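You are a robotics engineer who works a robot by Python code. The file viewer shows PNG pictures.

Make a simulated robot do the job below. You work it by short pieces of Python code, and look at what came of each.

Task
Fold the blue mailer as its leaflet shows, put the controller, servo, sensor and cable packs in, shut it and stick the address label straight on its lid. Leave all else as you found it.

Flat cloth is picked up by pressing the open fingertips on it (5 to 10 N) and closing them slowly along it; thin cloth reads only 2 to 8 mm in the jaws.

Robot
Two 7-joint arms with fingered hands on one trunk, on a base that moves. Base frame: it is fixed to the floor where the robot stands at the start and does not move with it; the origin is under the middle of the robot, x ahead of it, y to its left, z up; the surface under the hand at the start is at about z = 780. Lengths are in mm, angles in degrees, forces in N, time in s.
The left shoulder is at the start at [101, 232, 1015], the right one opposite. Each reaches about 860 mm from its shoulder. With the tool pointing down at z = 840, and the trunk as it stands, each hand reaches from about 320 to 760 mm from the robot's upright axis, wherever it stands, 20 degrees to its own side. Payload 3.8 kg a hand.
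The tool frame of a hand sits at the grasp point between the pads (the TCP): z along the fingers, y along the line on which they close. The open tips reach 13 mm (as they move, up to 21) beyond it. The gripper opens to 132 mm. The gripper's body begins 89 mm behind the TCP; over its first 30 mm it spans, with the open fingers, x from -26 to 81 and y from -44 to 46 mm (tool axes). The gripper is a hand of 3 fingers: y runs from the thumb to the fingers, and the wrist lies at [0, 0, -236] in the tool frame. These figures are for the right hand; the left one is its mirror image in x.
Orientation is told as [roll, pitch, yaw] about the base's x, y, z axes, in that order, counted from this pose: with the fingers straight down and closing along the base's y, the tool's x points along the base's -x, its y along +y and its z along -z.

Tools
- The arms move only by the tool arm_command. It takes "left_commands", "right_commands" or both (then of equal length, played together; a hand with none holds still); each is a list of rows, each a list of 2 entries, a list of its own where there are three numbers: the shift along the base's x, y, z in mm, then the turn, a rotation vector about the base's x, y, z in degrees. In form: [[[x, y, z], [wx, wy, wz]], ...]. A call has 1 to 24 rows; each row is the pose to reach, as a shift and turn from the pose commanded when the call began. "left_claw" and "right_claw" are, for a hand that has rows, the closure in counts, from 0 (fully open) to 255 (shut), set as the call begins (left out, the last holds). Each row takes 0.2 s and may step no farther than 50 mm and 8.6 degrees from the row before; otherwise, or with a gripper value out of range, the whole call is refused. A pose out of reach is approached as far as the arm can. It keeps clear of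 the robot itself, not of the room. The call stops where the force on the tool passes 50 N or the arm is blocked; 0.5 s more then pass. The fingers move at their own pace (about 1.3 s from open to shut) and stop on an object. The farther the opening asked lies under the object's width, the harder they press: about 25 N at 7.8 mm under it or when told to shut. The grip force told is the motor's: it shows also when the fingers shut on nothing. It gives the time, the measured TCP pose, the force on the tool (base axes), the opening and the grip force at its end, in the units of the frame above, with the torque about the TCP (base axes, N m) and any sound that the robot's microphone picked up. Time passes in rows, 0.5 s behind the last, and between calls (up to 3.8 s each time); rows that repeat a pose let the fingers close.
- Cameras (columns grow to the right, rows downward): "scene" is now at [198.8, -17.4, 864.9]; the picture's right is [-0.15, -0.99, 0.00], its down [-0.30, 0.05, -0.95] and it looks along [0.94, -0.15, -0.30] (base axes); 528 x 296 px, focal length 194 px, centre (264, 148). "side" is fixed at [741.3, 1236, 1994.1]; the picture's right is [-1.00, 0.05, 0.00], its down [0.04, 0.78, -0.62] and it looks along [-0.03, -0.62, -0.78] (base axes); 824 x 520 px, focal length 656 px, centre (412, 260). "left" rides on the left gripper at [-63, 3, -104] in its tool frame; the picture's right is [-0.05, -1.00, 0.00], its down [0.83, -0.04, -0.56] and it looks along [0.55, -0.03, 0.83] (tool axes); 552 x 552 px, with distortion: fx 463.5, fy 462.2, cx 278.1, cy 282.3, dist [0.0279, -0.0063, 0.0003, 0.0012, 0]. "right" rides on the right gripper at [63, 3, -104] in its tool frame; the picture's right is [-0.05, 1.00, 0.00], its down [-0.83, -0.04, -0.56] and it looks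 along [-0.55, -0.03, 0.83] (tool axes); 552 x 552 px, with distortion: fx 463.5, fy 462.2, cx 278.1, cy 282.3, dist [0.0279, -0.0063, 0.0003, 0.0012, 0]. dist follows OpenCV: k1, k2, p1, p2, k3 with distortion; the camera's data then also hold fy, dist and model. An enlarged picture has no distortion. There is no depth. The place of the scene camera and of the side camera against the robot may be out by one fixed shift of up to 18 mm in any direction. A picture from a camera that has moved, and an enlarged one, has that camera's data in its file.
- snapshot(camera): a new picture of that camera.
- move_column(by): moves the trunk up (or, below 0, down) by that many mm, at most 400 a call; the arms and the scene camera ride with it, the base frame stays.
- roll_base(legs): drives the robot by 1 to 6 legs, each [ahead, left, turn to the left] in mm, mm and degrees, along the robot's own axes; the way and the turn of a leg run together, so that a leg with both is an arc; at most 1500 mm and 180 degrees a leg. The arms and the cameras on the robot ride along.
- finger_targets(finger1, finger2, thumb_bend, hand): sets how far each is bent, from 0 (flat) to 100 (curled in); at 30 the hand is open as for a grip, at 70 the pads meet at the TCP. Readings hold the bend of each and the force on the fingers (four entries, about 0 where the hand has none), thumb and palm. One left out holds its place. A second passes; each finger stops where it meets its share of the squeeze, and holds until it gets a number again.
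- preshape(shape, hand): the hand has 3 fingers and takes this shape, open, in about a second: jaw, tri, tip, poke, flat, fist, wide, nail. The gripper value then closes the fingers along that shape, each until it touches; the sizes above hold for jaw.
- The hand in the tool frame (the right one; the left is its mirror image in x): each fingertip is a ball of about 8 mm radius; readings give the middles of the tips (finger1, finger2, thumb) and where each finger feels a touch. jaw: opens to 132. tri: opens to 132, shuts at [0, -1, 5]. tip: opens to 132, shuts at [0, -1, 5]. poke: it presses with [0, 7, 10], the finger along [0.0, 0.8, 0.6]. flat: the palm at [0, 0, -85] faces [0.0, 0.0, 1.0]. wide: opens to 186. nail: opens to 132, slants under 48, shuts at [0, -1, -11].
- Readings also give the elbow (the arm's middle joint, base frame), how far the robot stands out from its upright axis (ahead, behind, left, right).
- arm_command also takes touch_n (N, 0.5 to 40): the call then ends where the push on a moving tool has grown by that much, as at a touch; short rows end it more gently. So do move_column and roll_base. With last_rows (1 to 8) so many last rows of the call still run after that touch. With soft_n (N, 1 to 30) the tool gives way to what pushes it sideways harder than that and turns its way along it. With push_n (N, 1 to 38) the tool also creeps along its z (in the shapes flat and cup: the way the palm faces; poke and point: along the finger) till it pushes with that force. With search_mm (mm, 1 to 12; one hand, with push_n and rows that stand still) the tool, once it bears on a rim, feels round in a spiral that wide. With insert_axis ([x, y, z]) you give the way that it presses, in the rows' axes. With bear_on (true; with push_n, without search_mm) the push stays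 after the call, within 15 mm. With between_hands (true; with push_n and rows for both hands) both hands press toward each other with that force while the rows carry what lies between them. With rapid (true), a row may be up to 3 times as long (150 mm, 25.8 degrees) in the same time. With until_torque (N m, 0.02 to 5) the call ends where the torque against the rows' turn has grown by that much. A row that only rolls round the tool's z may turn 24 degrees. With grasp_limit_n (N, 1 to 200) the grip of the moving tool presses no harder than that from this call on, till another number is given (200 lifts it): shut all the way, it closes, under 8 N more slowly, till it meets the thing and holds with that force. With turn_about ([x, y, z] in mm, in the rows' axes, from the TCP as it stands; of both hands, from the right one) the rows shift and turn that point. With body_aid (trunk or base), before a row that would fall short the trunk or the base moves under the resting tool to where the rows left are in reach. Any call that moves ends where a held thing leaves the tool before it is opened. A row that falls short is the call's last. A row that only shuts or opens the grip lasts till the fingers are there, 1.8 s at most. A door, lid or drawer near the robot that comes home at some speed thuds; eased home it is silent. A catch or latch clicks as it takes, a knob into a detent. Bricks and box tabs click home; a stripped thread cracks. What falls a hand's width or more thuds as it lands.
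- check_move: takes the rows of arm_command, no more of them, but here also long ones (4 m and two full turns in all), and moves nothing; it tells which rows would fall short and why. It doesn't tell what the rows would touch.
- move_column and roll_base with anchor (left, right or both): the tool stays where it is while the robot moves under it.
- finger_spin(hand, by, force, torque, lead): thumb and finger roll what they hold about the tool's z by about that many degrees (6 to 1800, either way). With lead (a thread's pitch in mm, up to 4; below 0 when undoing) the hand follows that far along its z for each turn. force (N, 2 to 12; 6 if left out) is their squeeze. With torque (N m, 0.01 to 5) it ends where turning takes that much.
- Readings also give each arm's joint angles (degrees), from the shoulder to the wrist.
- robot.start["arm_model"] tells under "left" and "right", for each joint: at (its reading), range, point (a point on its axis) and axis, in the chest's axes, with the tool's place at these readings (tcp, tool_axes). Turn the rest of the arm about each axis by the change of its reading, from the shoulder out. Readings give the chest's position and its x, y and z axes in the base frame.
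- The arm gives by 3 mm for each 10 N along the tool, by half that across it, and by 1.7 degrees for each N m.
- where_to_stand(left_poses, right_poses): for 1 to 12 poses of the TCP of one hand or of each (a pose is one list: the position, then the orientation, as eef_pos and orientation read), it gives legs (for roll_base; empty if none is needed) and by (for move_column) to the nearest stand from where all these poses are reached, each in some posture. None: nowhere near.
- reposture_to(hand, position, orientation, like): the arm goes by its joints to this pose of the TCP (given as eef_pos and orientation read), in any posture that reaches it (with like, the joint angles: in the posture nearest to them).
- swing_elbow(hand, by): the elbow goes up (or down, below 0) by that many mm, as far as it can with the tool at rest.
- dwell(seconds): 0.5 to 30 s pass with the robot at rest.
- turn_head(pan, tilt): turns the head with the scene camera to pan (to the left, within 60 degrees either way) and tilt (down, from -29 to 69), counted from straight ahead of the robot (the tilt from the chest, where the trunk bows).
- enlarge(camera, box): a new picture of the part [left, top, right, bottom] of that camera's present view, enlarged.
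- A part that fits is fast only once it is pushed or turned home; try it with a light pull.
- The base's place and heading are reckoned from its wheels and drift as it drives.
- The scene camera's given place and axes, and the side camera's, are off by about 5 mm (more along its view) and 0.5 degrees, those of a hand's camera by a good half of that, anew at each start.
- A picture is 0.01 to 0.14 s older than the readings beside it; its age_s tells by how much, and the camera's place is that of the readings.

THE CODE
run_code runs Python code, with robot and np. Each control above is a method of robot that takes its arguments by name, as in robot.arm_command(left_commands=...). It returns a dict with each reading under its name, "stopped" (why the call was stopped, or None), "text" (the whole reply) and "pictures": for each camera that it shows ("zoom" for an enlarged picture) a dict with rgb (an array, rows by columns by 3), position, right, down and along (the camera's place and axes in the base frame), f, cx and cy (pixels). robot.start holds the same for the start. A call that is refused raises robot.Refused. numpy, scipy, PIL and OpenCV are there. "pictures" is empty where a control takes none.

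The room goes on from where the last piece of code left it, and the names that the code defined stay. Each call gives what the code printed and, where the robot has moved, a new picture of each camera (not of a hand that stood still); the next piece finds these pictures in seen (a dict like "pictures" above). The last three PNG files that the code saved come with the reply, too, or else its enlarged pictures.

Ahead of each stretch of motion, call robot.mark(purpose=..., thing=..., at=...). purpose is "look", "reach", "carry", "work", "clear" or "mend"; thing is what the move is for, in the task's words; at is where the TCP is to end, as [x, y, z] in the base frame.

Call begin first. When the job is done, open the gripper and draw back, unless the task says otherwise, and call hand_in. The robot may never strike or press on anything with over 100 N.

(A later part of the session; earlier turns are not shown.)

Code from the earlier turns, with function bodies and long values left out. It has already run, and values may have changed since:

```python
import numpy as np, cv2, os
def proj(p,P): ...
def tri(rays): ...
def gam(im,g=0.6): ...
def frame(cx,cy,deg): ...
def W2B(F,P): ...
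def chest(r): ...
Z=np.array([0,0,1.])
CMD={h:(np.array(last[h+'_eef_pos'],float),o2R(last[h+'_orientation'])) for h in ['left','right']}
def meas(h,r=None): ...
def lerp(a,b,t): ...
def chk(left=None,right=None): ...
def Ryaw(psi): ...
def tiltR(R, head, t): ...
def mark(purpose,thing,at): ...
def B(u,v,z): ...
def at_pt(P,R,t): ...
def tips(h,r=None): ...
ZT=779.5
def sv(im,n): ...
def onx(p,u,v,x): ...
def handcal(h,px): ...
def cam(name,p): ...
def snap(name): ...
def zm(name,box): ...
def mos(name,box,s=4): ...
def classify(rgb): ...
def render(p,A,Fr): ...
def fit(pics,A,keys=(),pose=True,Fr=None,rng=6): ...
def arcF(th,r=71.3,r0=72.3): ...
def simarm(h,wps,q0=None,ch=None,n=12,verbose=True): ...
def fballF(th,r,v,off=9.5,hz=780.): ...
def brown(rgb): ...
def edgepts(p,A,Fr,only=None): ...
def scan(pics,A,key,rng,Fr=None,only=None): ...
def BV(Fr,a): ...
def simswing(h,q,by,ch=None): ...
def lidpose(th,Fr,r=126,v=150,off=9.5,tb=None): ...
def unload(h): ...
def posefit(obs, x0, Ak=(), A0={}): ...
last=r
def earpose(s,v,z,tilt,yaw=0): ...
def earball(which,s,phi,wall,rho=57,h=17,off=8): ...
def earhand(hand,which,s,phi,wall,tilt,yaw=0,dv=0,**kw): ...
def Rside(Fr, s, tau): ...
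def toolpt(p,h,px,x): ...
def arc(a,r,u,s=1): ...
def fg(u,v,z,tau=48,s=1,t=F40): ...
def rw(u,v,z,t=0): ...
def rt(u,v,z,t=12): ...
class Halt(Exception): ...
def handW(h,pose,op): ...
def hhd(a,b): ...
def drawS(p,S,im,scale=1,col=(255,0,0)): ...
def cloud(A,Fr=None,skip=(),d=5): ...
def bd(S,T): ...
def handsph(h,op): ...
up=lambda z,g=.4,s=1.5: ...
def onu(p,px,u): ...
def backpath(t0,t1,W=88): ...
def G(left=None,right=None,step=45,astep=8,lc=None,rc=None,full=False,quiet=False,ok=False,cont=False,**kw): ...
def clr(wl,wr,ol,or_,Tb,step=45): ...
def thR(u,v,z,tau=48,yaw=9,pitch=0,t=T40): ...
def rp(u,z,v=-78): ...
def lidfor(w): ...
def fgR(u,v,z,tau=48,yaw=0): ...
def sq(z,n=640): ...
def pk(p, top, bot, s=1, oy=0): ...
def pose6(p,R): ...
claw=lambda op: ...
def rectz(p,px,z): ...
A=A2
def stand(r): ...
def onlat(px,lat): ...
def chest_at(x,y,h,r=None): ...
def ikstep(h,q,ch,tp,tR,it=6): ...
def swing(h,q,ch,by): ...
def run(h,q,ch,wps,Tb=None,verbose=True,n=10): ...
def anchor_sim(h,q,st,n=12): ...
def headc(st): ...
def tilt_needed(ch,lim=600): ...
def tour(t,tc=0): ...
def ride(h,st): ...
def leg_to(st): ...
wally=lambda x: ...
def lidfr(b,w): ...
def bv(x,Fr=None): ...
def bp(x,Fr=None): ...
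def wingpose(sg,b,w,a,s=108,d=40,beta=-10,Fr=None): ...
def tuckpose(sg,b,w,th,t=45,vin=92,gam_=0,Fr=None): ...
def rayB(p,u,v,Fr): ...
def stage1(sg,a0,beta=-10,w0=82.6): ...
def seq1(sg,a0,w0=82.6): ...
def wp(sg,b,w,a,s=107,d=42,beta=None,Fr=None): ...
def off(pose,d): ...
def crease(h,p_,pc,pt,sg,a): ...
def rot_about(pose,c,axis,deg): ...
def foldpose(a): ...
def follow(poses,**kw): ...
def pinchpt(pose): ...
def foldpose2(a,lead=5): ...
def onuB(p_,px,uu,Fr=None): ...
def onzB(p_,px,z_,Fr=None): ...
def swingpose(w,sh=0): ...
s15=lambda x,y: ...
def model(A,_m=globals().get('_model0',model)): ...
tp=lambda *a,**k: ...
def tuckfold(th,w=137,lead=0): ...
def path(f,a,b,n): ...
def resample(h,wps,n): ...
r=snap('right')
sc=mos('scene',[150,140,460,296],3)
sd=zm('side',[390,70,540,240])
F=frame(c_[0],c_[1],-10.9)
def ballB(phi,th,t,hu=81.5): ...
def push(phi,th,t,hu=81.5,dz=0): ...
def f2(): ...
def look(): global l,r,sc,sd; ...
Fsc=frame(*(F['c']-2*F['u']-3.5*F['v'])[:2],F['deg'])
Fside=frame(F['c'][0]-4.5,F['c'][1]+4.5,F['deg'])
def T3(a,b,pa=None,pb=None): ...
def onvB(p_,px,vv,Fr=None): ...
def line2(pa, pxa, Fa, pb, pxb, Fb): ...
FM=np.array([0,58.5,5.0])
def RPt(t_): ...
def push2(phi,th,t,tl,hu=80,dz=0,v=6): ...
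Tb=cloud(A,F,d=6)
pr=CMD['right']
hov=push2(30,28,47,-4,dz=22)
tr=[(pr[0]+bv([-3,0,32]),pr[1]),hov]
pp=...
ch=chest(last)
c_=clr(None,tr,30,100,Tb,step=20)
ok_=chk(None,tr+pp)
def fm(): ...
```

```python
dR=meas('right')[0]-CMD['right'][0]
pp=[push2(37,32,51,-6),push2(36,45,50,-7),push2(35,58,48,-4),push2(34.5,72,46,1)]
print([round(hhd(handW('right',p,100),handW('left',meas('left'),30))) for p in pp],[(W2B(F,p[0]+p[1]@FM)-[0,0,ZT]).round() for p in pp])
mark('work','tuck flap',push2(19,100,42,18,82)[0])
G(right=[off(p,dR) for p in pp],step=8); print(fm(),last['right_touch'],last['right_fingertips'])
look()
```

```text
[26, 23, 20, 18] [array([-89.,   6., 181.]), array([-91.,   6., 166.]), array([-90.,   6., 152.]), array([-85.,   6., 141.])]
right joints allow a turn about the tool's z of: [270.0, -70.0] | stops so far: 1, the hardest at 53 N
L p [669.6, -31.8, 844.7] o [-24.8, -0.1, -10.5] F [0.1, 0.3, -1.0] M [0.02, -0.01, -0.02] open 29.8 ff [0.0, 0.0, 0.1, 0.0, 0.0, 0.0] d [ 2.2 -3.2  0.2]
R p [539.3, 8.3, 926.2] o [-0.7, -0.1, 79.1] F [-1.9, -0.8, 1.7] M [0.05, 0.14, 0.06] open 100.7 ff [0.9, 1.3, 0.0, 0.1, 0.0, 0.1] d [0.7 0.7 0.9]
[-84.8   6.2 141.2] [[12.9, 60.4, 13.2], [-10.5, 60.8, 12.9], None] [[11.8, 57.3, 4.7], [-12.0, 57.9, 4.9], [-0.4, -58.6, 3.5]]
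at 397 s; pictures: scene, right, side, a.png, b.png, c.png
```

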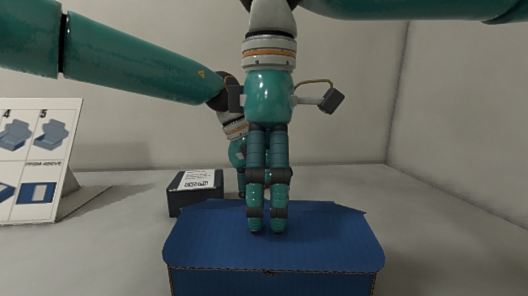

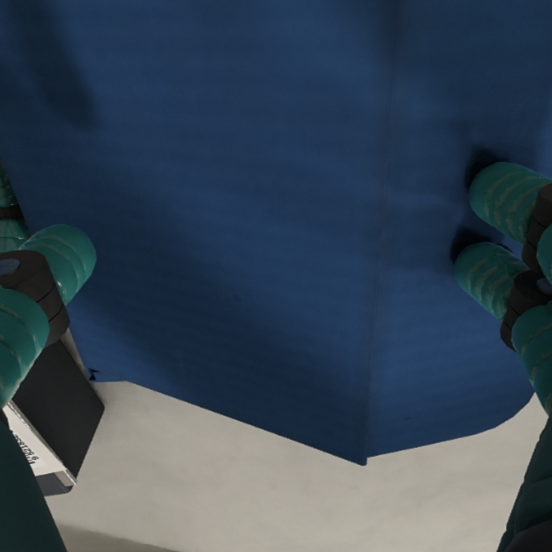

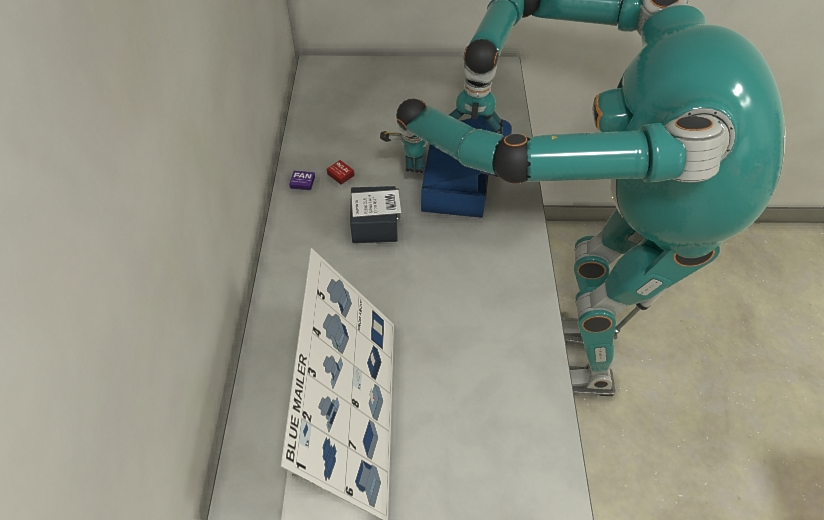

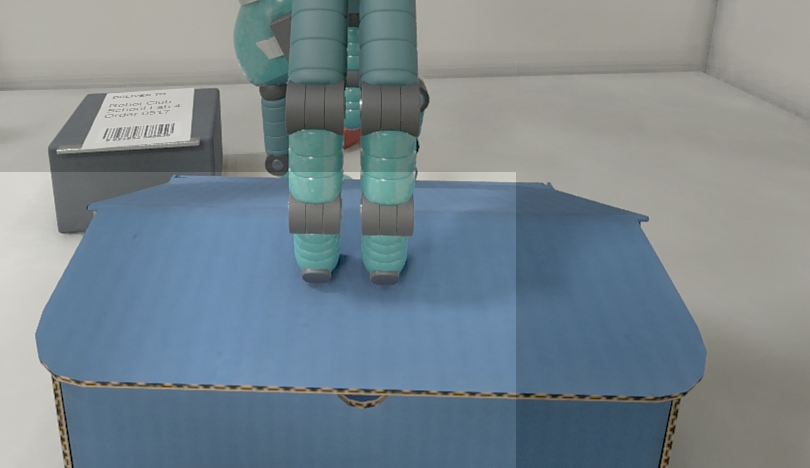

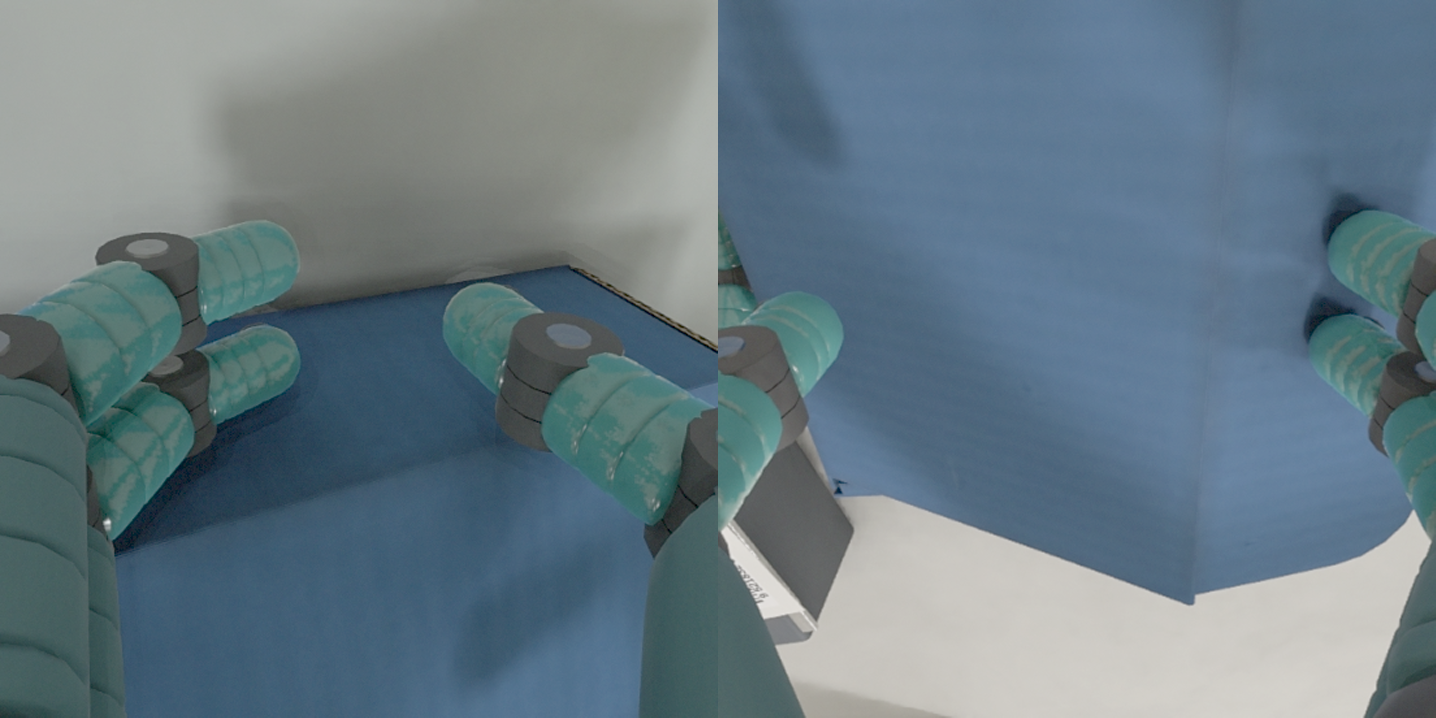

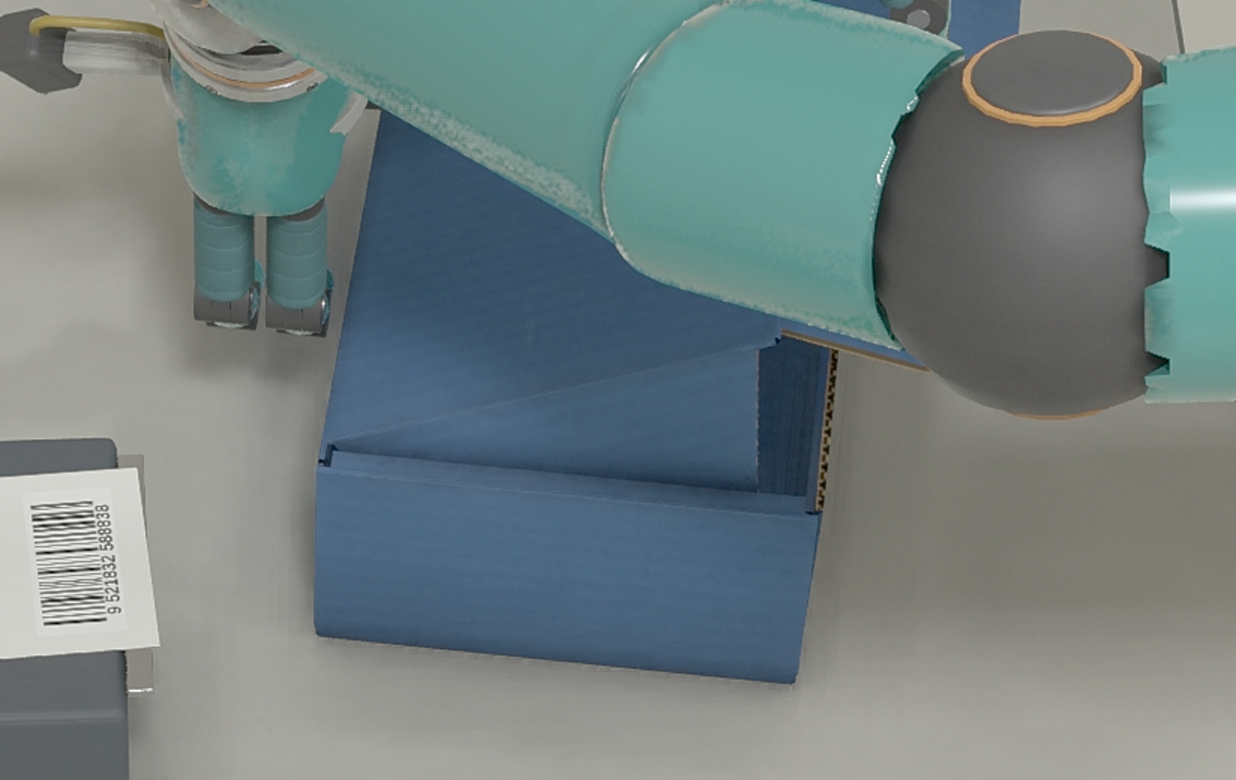

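```python
print('crease',line2(sc,(400,213),Fsc,r,(375,300),F),'lid corner',onvB(sd,s15(778,338),112,Fside))
FM=np.array([0,74.5,5.0])
ML=meas('left'); ft=tips('left')[1]
for lean,dv in((0,0),(10,0),(15,-6),(20,-10)):
    Lp=rot_about(ML,ft,F['u'],-lean); Lp=(Lp[0]+dv*F['v'],Lp[1]); SL=handW('left',Lp,30)
    for v in(6,0,-6):
        pp=[push2(35,33,52,-12,v=v),push2(35,45,51,-14,v=v),push2(35,58,49,-11,v=v),push2(34,72,47,-3,v=v),push2(33,86,44,8,81,v=v),push2(33,100,42,15,82,v=v),push2(20,100,42,20,82,v=v)]
        print(lean,dv,v,[round(hhd(handW('right',p,132),SL)) for p in pp],end=' | ')
    print('L low',(SL[:,2]-SL[:,3]-ZT).min().round(),'wrist',W2B(F,Lp[0]-236*Lp[1][:,2]).round())
print([(W2B(F,p[0]+p[1]@[0,-75,4])-[0,0,ZT]).round().tolist() for p in pp])
for p,(ph,th) in zip(pp,((35,33),(35,45),(35,58),(34,72),(33,86),(33,100),(20,100))):
    print(round(bd(handW('right',p,132),cloud(dict(A,back=88,lid=92-ph,tuck=th),F,skip=('tuck',),d=7))),end=' ')
run('right',np.array(last['right_joint angles']),chest(last),pp);
```

```text
crease [-55.3 -13.1 137. ] lid corner [-55.2 112.  146. ]
0 0 6 [5, 5, 4, 4, -1, -3, 5] | 0 0 0 [10, 10, 8, 6, 2, 0, 11] | 0 0 -6 [13, 13, 11, 10, 6, 4, 14] | L low 43.0 wrist [ 107.   90. 1059.]
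10 0 6 [19, 18, 16, 15, 12, 11, 19] | 10 0 0 [23, 22, 21, 18, 16, 16, 23] | 10 0 -6 [27, 25, 21, 18, 20, 18, 24] | L low 43.0 wrist [ 107.  129. 1041.]
15 -6 6 [22, 21, 19, 17, 15, 15, 21] | 15 -6 0 [26, 25, 21, 18, 20, 17, 23] | 15 -6 -6 [28, 25, 21, 18, 20, 18, 24] | L low 43.0 wrist [ 107.  141. 1030.]
20 -10 6 [26, 25, 21, 18, 20, 17, 23] | 20 -10 0 [28, 25, 21, 18, 20, 18, 24] | 20 -10 -6 [29, 25, 21, 19, 21, 19, 24] | L low 43.0 wrist [ 107.  154. 1017.]
[[53.0, -6.0, 144.0], [51.0, -6.0, 128.0], [56.0, -6.0, 125.0], [63.0, -6.0, 132.0], [70.0, -6.0, 151.0], [76.0, -6.0, 163.0], [65.0, -6.0, 140.0]]
28 14 14 25 28 22 2 [544.  -5. 943.] wall 262 err 0.0 forearm 999 q [  97.   34.  -66.   81.   97. -100. -111.] el [ 404. -245. 1149.]
[544.  -5. 929.] wall 274 err 0.0 forearm 999 q [  96.   33.  -66.   79.   97. -100. -113.] el [ 404. -241. 1141.]
[547.  -6. 922.] wall 273 err 0.0 forearm 999 q [  95.   34.  -67.   81.   95.  -98. -112.] el [ 403. -246. 1139.]
[552.  -6. 919.] wall 261 err 0.0 forearm 999 q [  95.   36.  -68.   89.   88.  -94. -107.] el [ 398. -257. 1142.]
[559.  -8. 924.] wall 249 err 0.0 forearm 999 q [  96.   39.  -69.   99.   79.  -91. -100.] el [ 394. -270. 1149.]
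[566.  -9. 927.] wall 244 err 0.0 forearm 999 q [ 96.  40. -71. 103.  73. -89. -96.] el [ 392. -274. 1152.]
[558.  -7. 898.] wall 241 err 0.0 forearm 999 q [ 93.  40. -74. 109.  64. -87. -90.] el [ 389. -277. 1136.]
at 397 s; pictures: none, as the robot has not moved
```

```python
dR=meas('right')[0]-CMD['right'][0]; dL=meas('left')[0]-CMD['left'][0]
Lp=rot_about(ML,ft,F['u'],-11); Lp=off((Lp[0]-1.0*F['u'],Lp[1]),dL)
h1=push2(33,32,42,-4,v=3); h2=push2(35,27,53,-12,v=0,dz=3)
mark('mend','tuck flap',h2[0])
G(left=[lerp(CMD['left'],Lp,.7),Lp],right=[off(h1,dR),off(h2,dR)],rc=0,step=10,full=True); print(fm(),last['right_touch'])
look(); print('L tips',[(W2B(F,t_)-[0,0,ZT]).round(1) for t_ in tips('left')])
```

```text
left joints allow a turn about the tool's z of: [110.0, -270.0] | right joints allow a turn about the tool's z of: [290.0, -60.0] | stops so far: 1, the hardest at 53 N
L p [668.5, -27.1, 846.5] o [-35.6, -0.4, -10.6] F [-1.6, 0.7, -0.4] M [-0.01, -0.02, -0.01] open 29.8 ff [0.0, 0.1, 0.0, 0.1, 0.0, 0.0] d [ 1.5 -1.7 -1.2]
   tips [[-10.9, 22.9, 5.6], [11.9, 22.5, 5.3], [-0.2, -24.2, 4.6]] bend [61.0, 61.0, 61.0] q [89.6, 33.0, -76.8, 58.2, -64.7, 55.9, -58.8] elbow [500.5, 327.5, 1101.2]
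R p [546.5, -0.6, 951.6] o [12.0, 0.1, 79.0] F [-0.1, -0.4, -0.2] M [-0.01, 0.02, 0.02] open 131.3 ff [0.1, 0.0, 0.1, 0.0, 0.0, 0.0] d [ 1.3 -0.8  1.4]
   tips [[12.2, 73.9, 4.7], [-12.1, 72.7, 4.6], [0.2, -74.8, 3.3]] bend [30.0, 30.0, 30.0] q [97.6, 33.3, -64.8, 79.9, 97.1, -100.8, -111.2] elbow [404.8, -240.6, 1153.1]
Traceback (most recent call last):
  File "code224", line 5, in <module>
    G(left=[lerp(CMD['left'],Lp,.7),Lp],right=[off(h1,dR),off(h2,dR)],rc=0,step=10,full=True); print(fm(),last['right_touch'])
                                                                                                          ~~~~^^^^^^^^^^^^^^^
KeyError: 'right_touch'
at 398 s; pictures: scene, right, left, side
```

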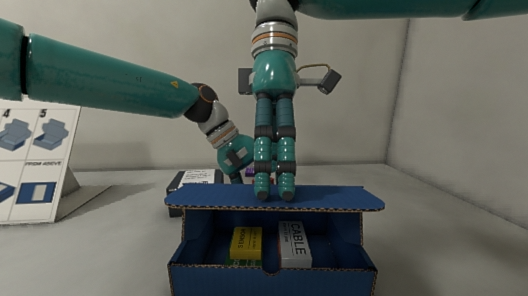

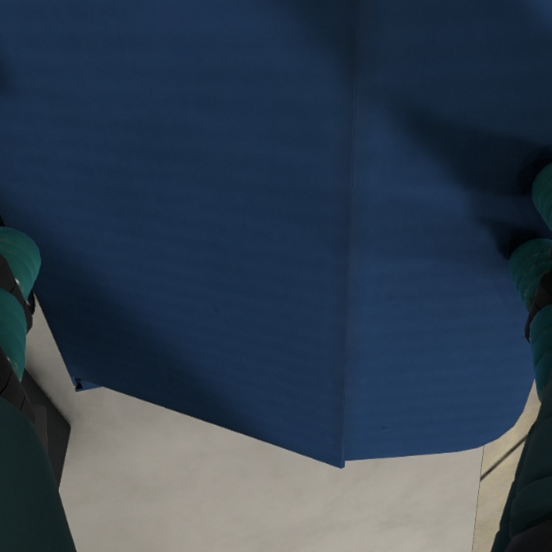

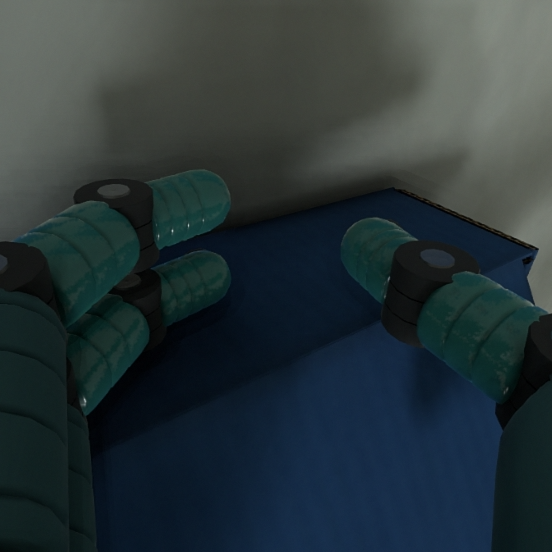

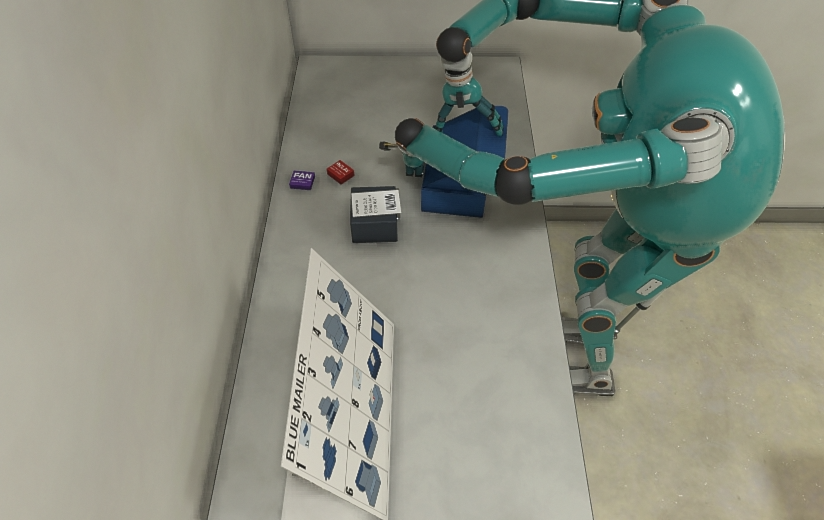

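```python
def state():
    T_=last.get('right_touch'); tp_=np.array(last['right_fingertips'])
    print('ball',fm(),'touch-rel',[None if t_ is None else (np.array(t_)-c).round(1).tolist() for t_,c in zip(T_,tp_)] if T_ else None,'Fbox',(np.array(last['right_wrist_force'])@np.array([F['u'],F['v'],Z]).T).round(1),'L ff',last['left_finger forces'])
sc=mos('scene',[150,140,420,296],3); r=snap('right'); sv(gam(sc['rgb'],.5),'a0.png'); sc0,r0_=sc,r
dR=meas('right')[0]-CMD['right'][0]
pp=[push2(35.5,36,53,-13,v=0),push2(35,48,51.5,-14,v=0)]
mark('work','tuck flap',push2(20,100,42,20,82,v=0)[0])
G(right=[off(p,dR) for p in pp],step=8,quiet=True); state()
sc=mos('scene',[150,140,420,296],3); r=snap('right'); sv(gam(sc['rgb'],.5),'a.png'); sv(up(r,.45,1.3),'b.png')
```

```text
right joints allow a turn about the tool's z of: [290.0, -60.0] | stops so far: 1, the hardest at 53 N
R p [543.0, 1.3, 925.8] o [14.3, -0.1, 79.1] F [-0.9, -0.9, 1.0] M [0.01, 0.09, 0.05] open 131.6 ff [0.8, 0.8, 0.0, 0.0, 0.1, 0.0] d [-0.2 -0.6  0.7]
ball [-96.6  -0.5 160.2] touch-rel [[-1.0, -2.4, 5.8], [0.7, -2.8, 7.4], None] Fbox [-0.7 -1.1  1. ] L ff [0.0, 0.0, 0.0, 0.0, 0.0, 0.0]
at 400 s; pictures: scene, right, side, a0.png, a.png, b.png
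```

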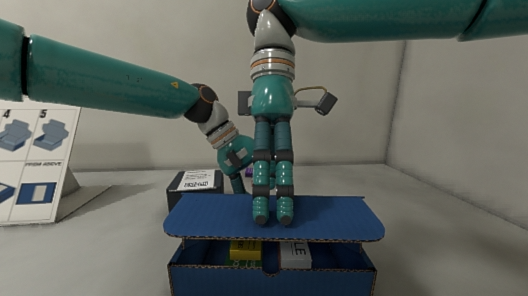

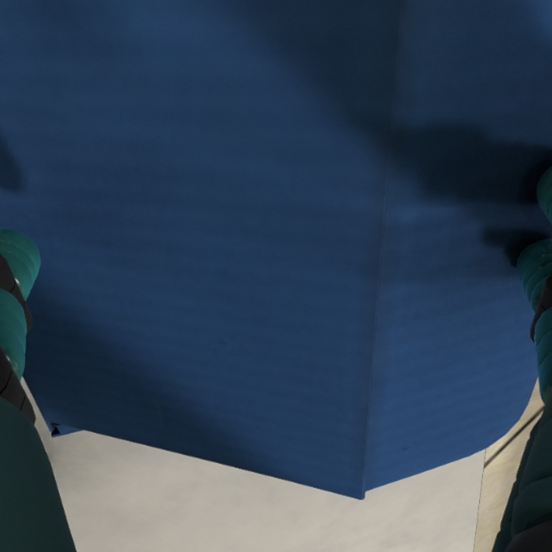

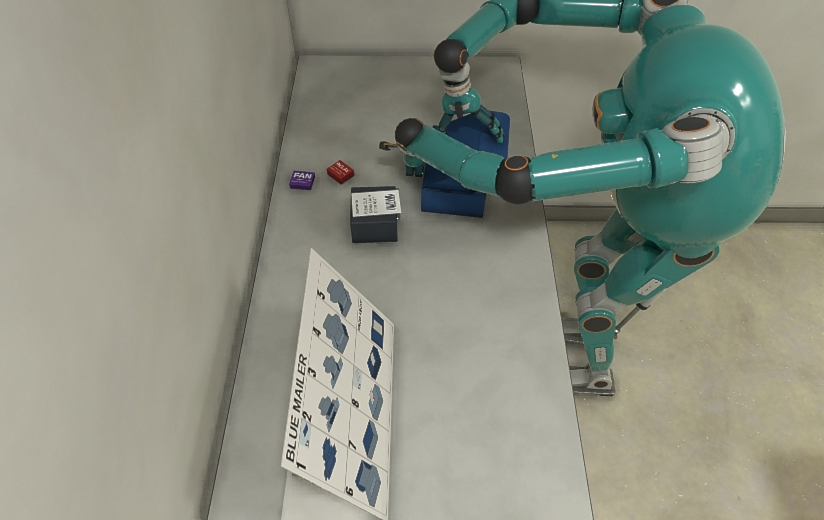

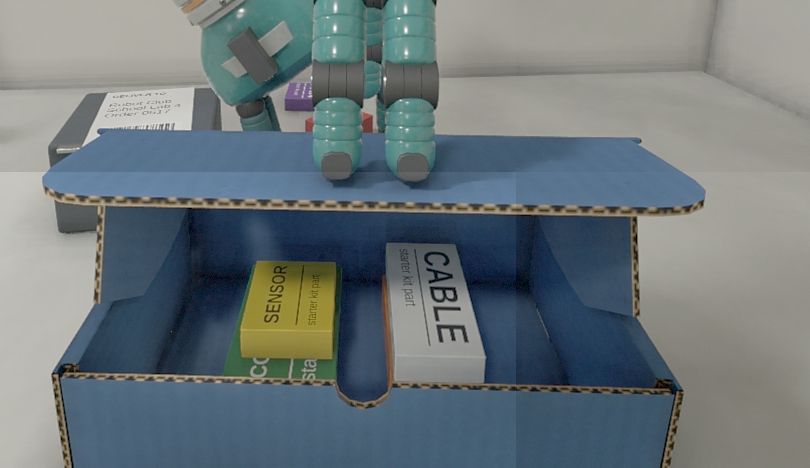

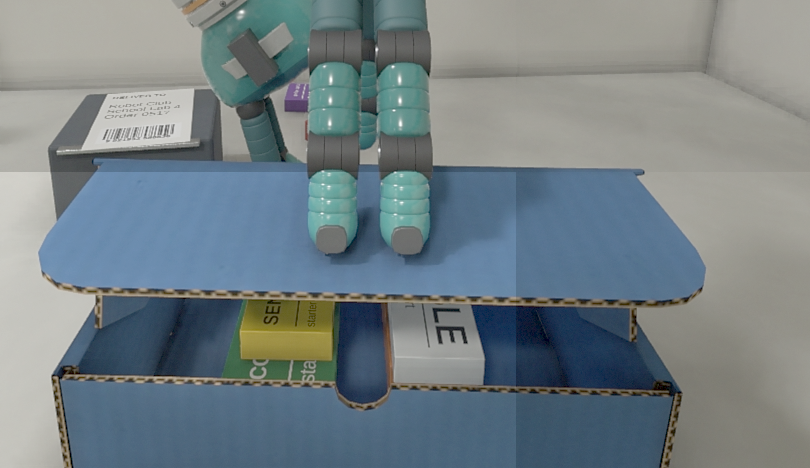

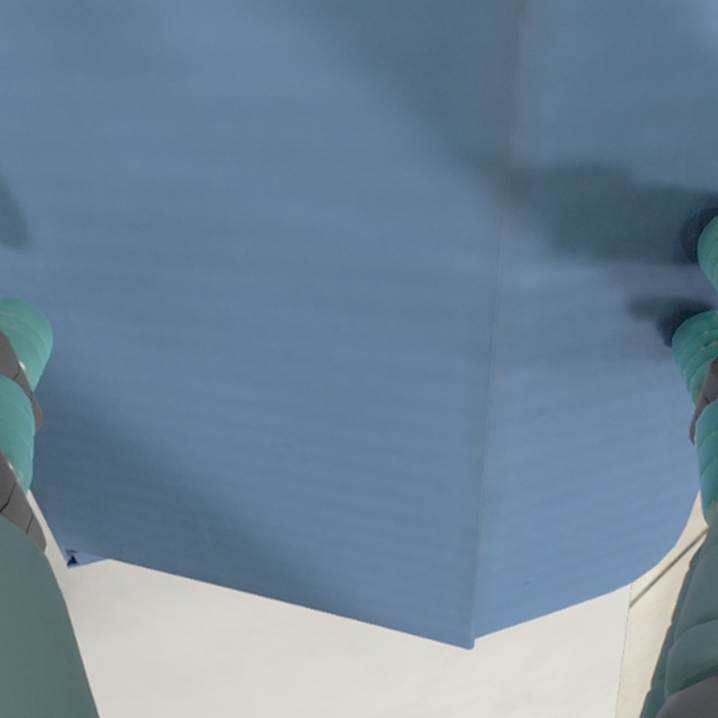

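```python
def lidstate(crease,hu=79.5):
    cr=np.array([crease[0],crease[2]]); b=fm()[[0,2]]; phi=np.degrees(np.arctan2(cr[1]-77,hu-cr[0])); d=b-cr; t=np.sqrt(d@d-9**2)
    e=np.degrees(np.arctan2(d[1],-d[0])-np.arctan2(9,t)); print('phi',phi.round(1),'len',np.linalg.norm(cr-[hu,77]).round(1),'theta',(phi-e).round(1),'t',t.round(1))
c0=line2(sc0,(400,135),Fsc,r0_,(347,280),F); c1=line2(sc,(400,166),Fsc,r,(378,280),F); print(c0,c1); lidstate(c1); print(last['right_fingertips'],ballB(35,48,51.5)[0])
```

```text
[-40.6 -13.1 163.8] [-46.3 -13.1 153.8]
phi 31.4 len 147.4 theta 34.4 t 49.9
[[12.8, 75.1, 5.0], [-12.1, 75.8, 4.7], [0.2, -74.8, 3.3]] [-92.87074795 160.13442533]
at 400 s; pictures: none, as the robot has not moved
```

```python
def tipfrom(crease,px,p_=None,L=68.5):
    o,d=rayB(p_ or sc,*px,Fsc); o=o-[0,0,ZT]; o2,d2=o[[0,2]],d[[0,2]]; c=np.array([crease[0],crease[2]])
    a_,b_,c_=d2@d2,2*d2@(o2-c),(o2-c)@(o2-c)-L*L; disc=max(b_*b_-4*a_*c_,0); t=(-b_-np.sqrt(disc))/(2*a_); P_=o2+t*d2
    e=np.degrees(np.arctan2(P_[1]-c[1],c[0]-P_[0])); print('tip',P_.round(1),'elev',e.round(1),'r',np.linalg.norm(P_-[79.5,77]).round(1)); return P_
tipfrom(c0,(370,202),sc0); tipfrom(c1,(370,292))
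uv=proj(sc,tips('right')[:2]); print(uv)
o,d=rayB(sc,370,228,Fsc); print((o+d*(-96.6-o[0])/d[0]-[0,0,ZT]).round(1))
print(onuB(sc,(400,383),-75,Fsc))
```

```text
tip [-108.4  173.6] elev 8.3 r 211.3
tip [-114.6  148.8] elev -4.2 r 207.0
[[398.17662294 219.73363612]
 [320.98705182 217.35485533]]
[-96.6  -0.4 158.2]
[-75.  -13.8  76. ]
at 400 s; pictures: none, as the robot has not moved
```

```python
def ballB(phi,th,t,hu=81.5):
    p,e=np.radians(phi),np.radians(phi-th)
    cr=np.array([hu-148*np.cos(p),77+148*np.sin(p)]); et=np.array([-np.cos(e),np.sin(e)]); no=np.array([np.sin(e),np.cos(e)])
    return cr+t*et+8.3*no, cr+68.5*et, cr
def pushto(lst,step=6,**kw):
    global FM
    FM=np.array(last['right_fingertips'])[:2].mean(0); dR=meas('right')[0]-CMD['right'][0]
    G(right=[off(push2(*x,v=0),dR) for x in lst],step=step,quiet=True,**kw); state(); print('aim',ballB(*lst[-1][:3],lst[-1][4])[0].round(1))
print(ballB(31.4,35.6,50,79.5)[0])
pushto([(32,48,49,-13,80),(33,60,48,-9,80.5),(33.5,70,47,-4,81)])
look()
```

```text
[-97.29911889 158.72522582]
right joints allow a turn about the tool's z of: [280.0, -60.0] | stops so far: 1, the hardest at 53 N
R p [554.0, -0.5, 917.5] o [4.2, -0.1, 79.2] F [-1.6, 1.1, 2.0] M [0.05, 0.15, 0.01] open 131.6 ff [1.2, 1.2, 0.0, 0.0, 0.0, 0.0] d [-1.8 -0.5  1.7]
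ball [-85.2  -0.3 138.6] touch-rel [[-0.6, -1.9, 5.9], [0.5, -1.8, 7.9], None] Fbox [-1.8  0.8  2. ] L ff [0.0, 0.0, 0.1, 0.0, 0.0, 0.0]
aim [-85.1 137.4]
at 401 s; pictures: scene, right, side, a.png, b.png, c.png
```

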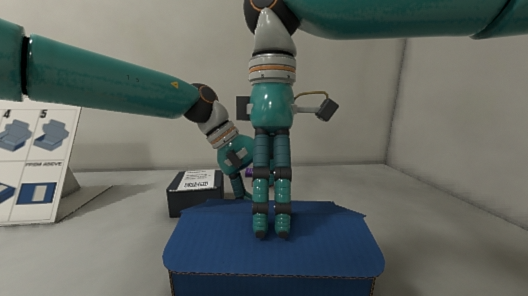

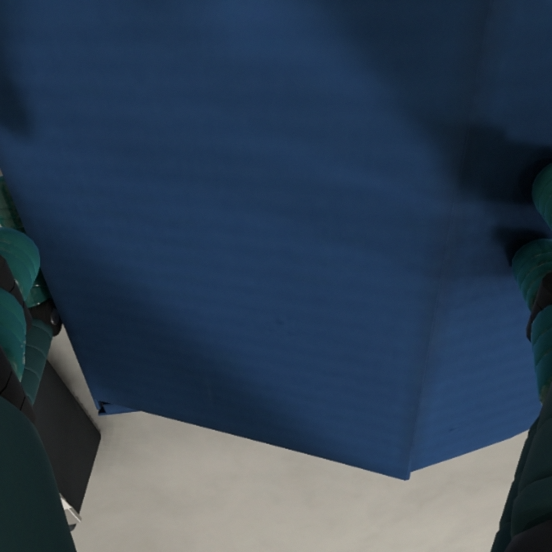

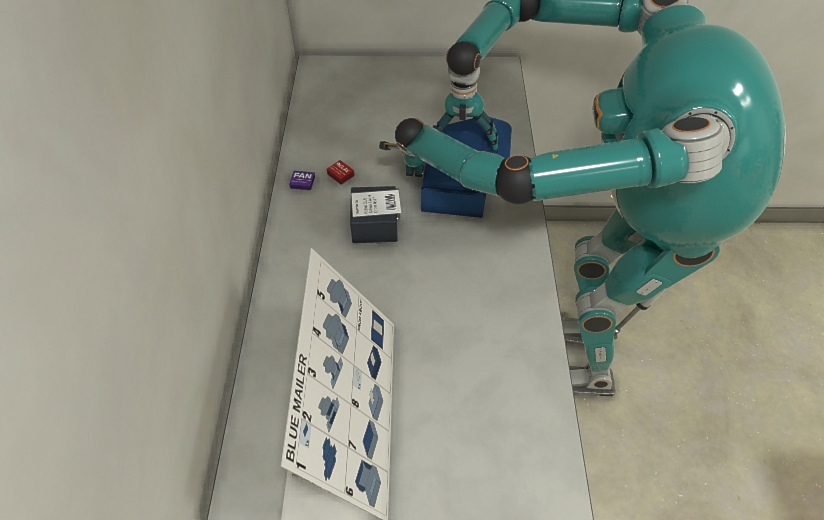

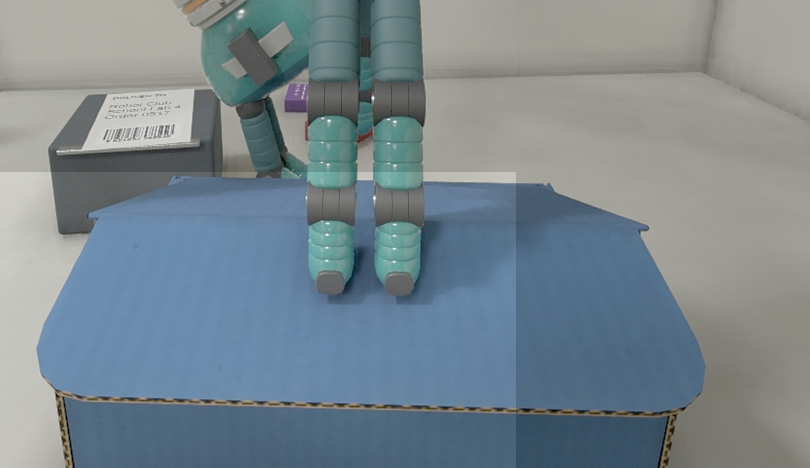

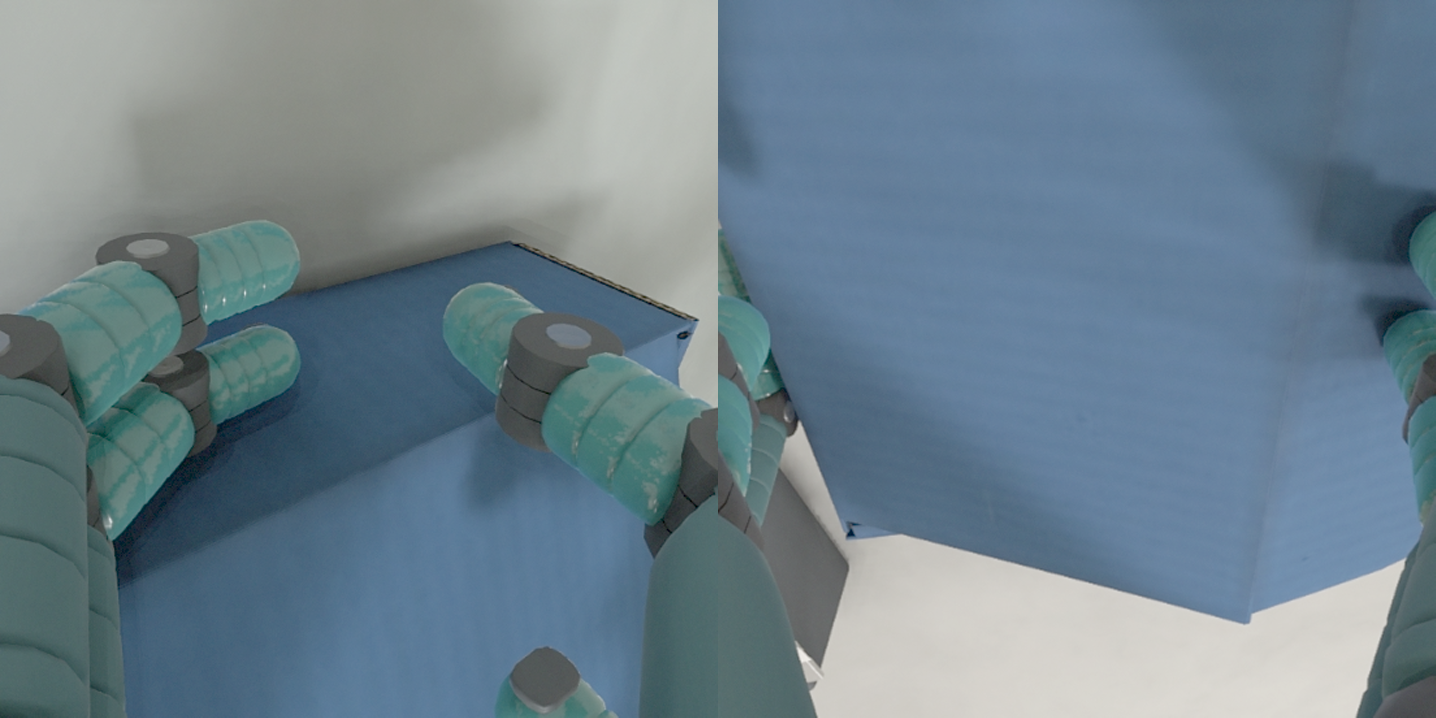

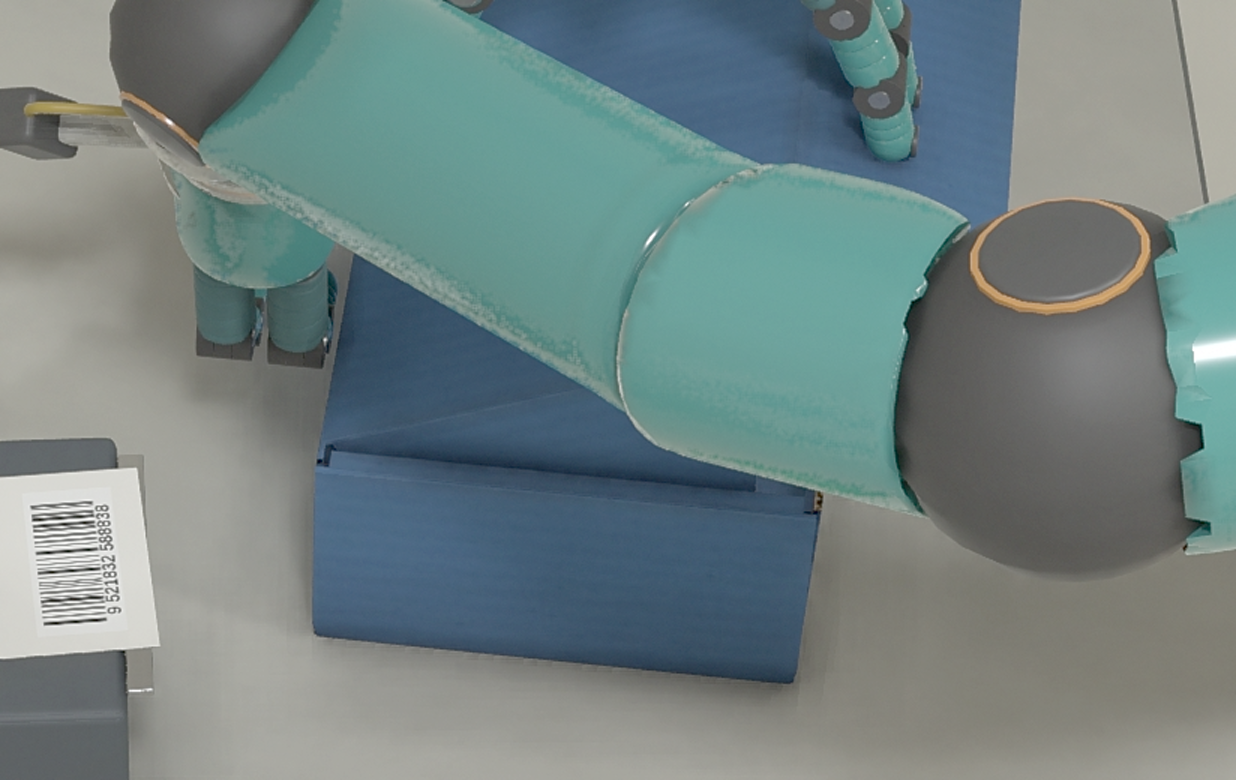

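```python
def ballto(lst,step=8,**kw):
    global FM
    FM=np.array(last['right_fingertips'])[:2].mean(0); dR=meas('right')[0]-CMD['right'][0]
    W=[off(at_pt(B(u_,0,ZT+z_),RPt(tl),FM),dR) for u_,z_,tl in lst]
    G(right=W,step=step,quiet=True,**kw); state(); print('aim',lst[-1])
mark('mend','tuck flap',at_pt(B(-128,0,ZT+165),RPt(-10),FM)[0])
ballto([(-92,165,-7),(-102,182,-9),(-126,180,-10),(-131,168,-10)],step=14)
look()
```

```text
right joints allow a turn about the tool's z of: [280.0, -60.0] | stops so far: 1, the hardest at 53 N
R p [512.2, 9.8, 937.8] o [9.9, -0.1, 79.0] F [0.2, 0.3, 0.3] M [0.02, -0.01, 0.0] open 131.3 ff [0.1, 0.0, 0.0, 0.0, 0.1, 0.0] d [1.7 0.9 0.1]
ball [-127.8    2.3  165.4] touch-rel None Fbox [0.1 0.3 0.3] L ff [0.0, 0.0, 0.0, 0.0, 0.0, 0.1]
aim (-131, 168, -10)
at 403 s; pictures: scene, right, side, a.png, b.png, c.png
```

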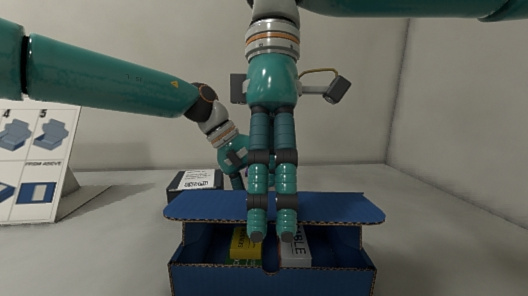

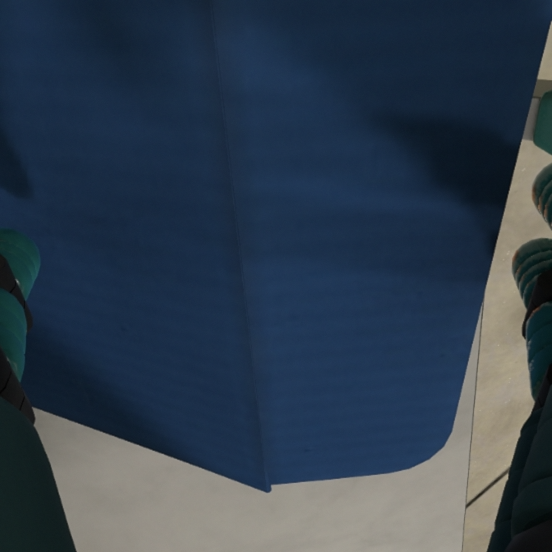

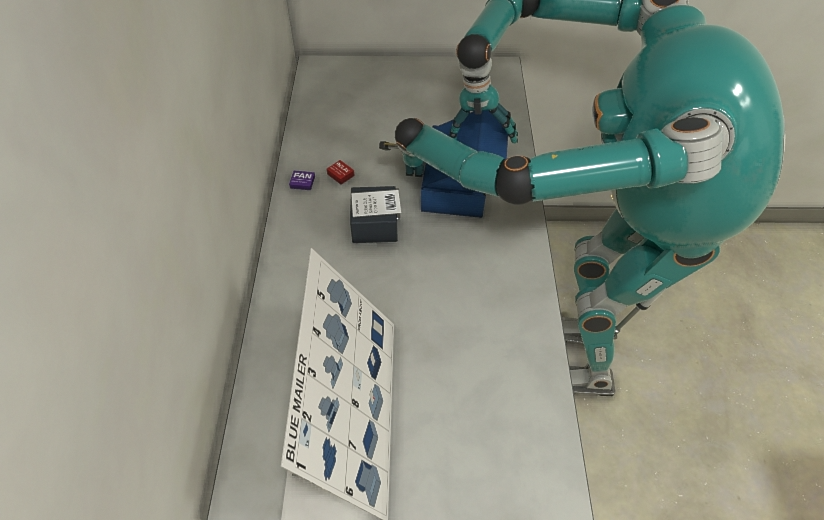

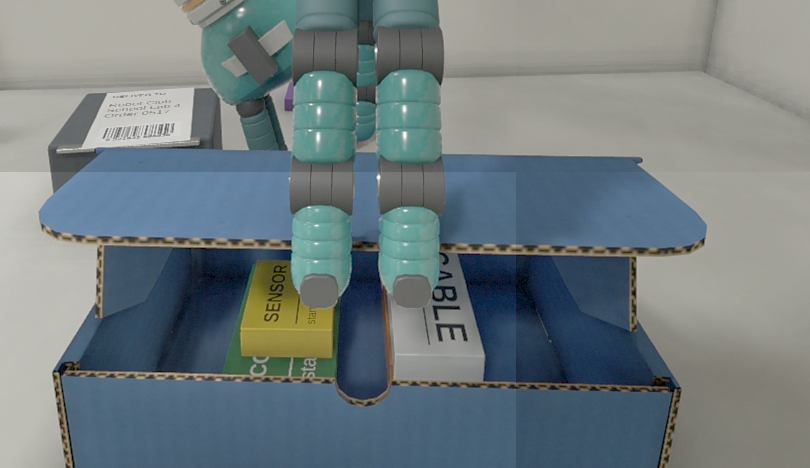

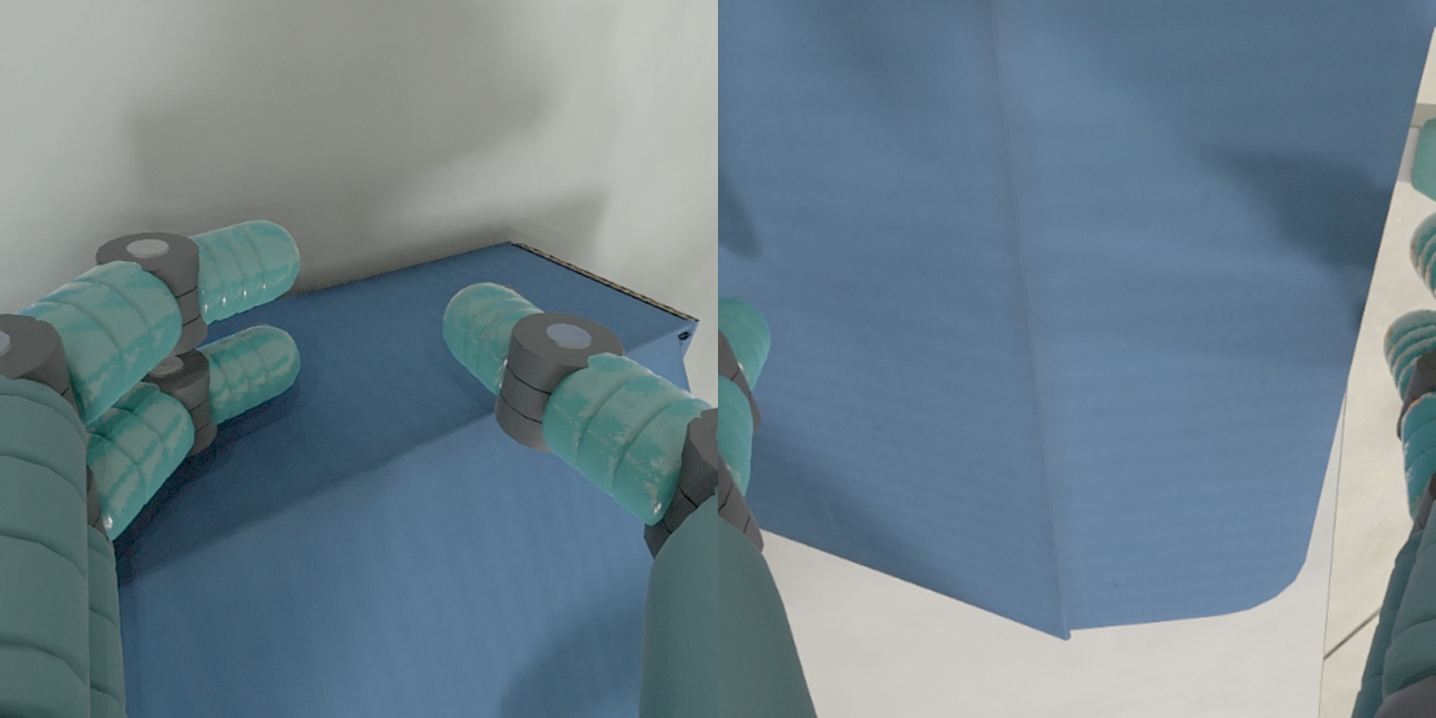

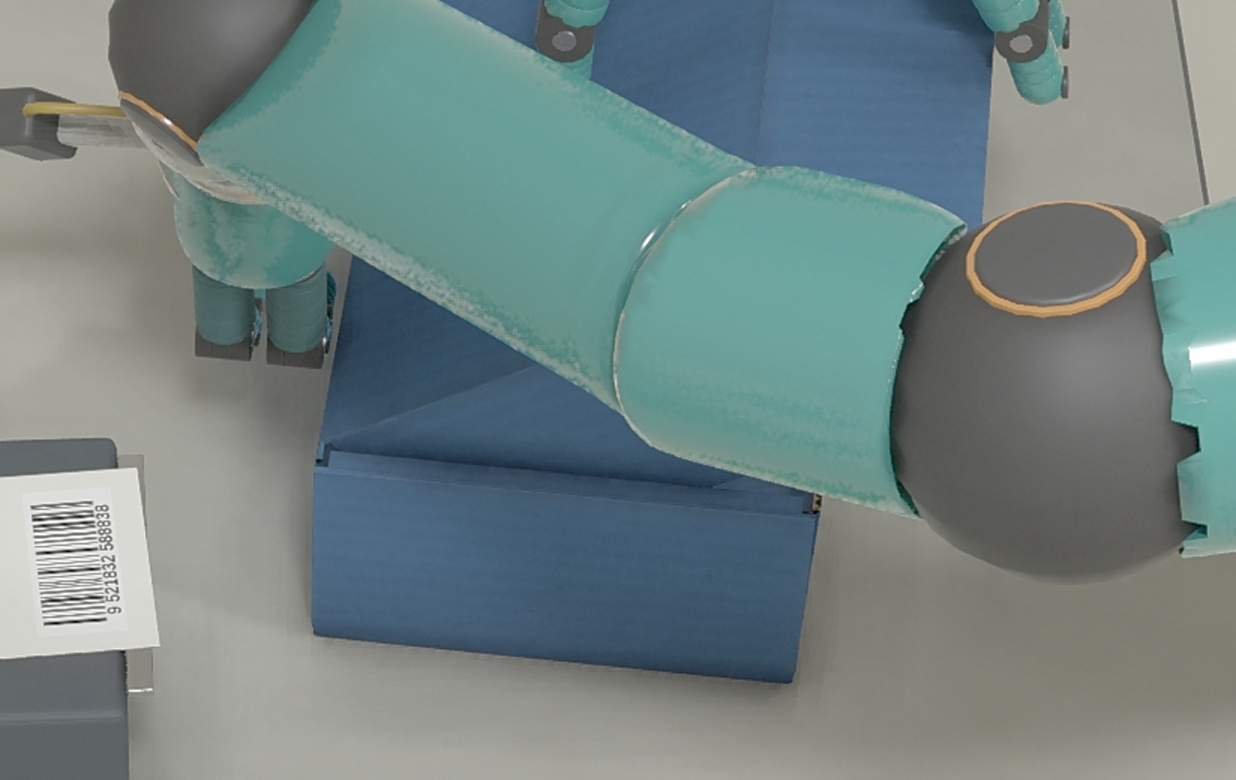

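```python
import inspect
look()
state()
```

```text
ball [-127.8    2.3  165.4] touch-rel None Fbox [0.1 0.3 0.3] L ff [0.0, 0.0, 0.0, 0.0, 0.0, 0.1]
at 403 s; pictures: a.png, b.png, c.png
```

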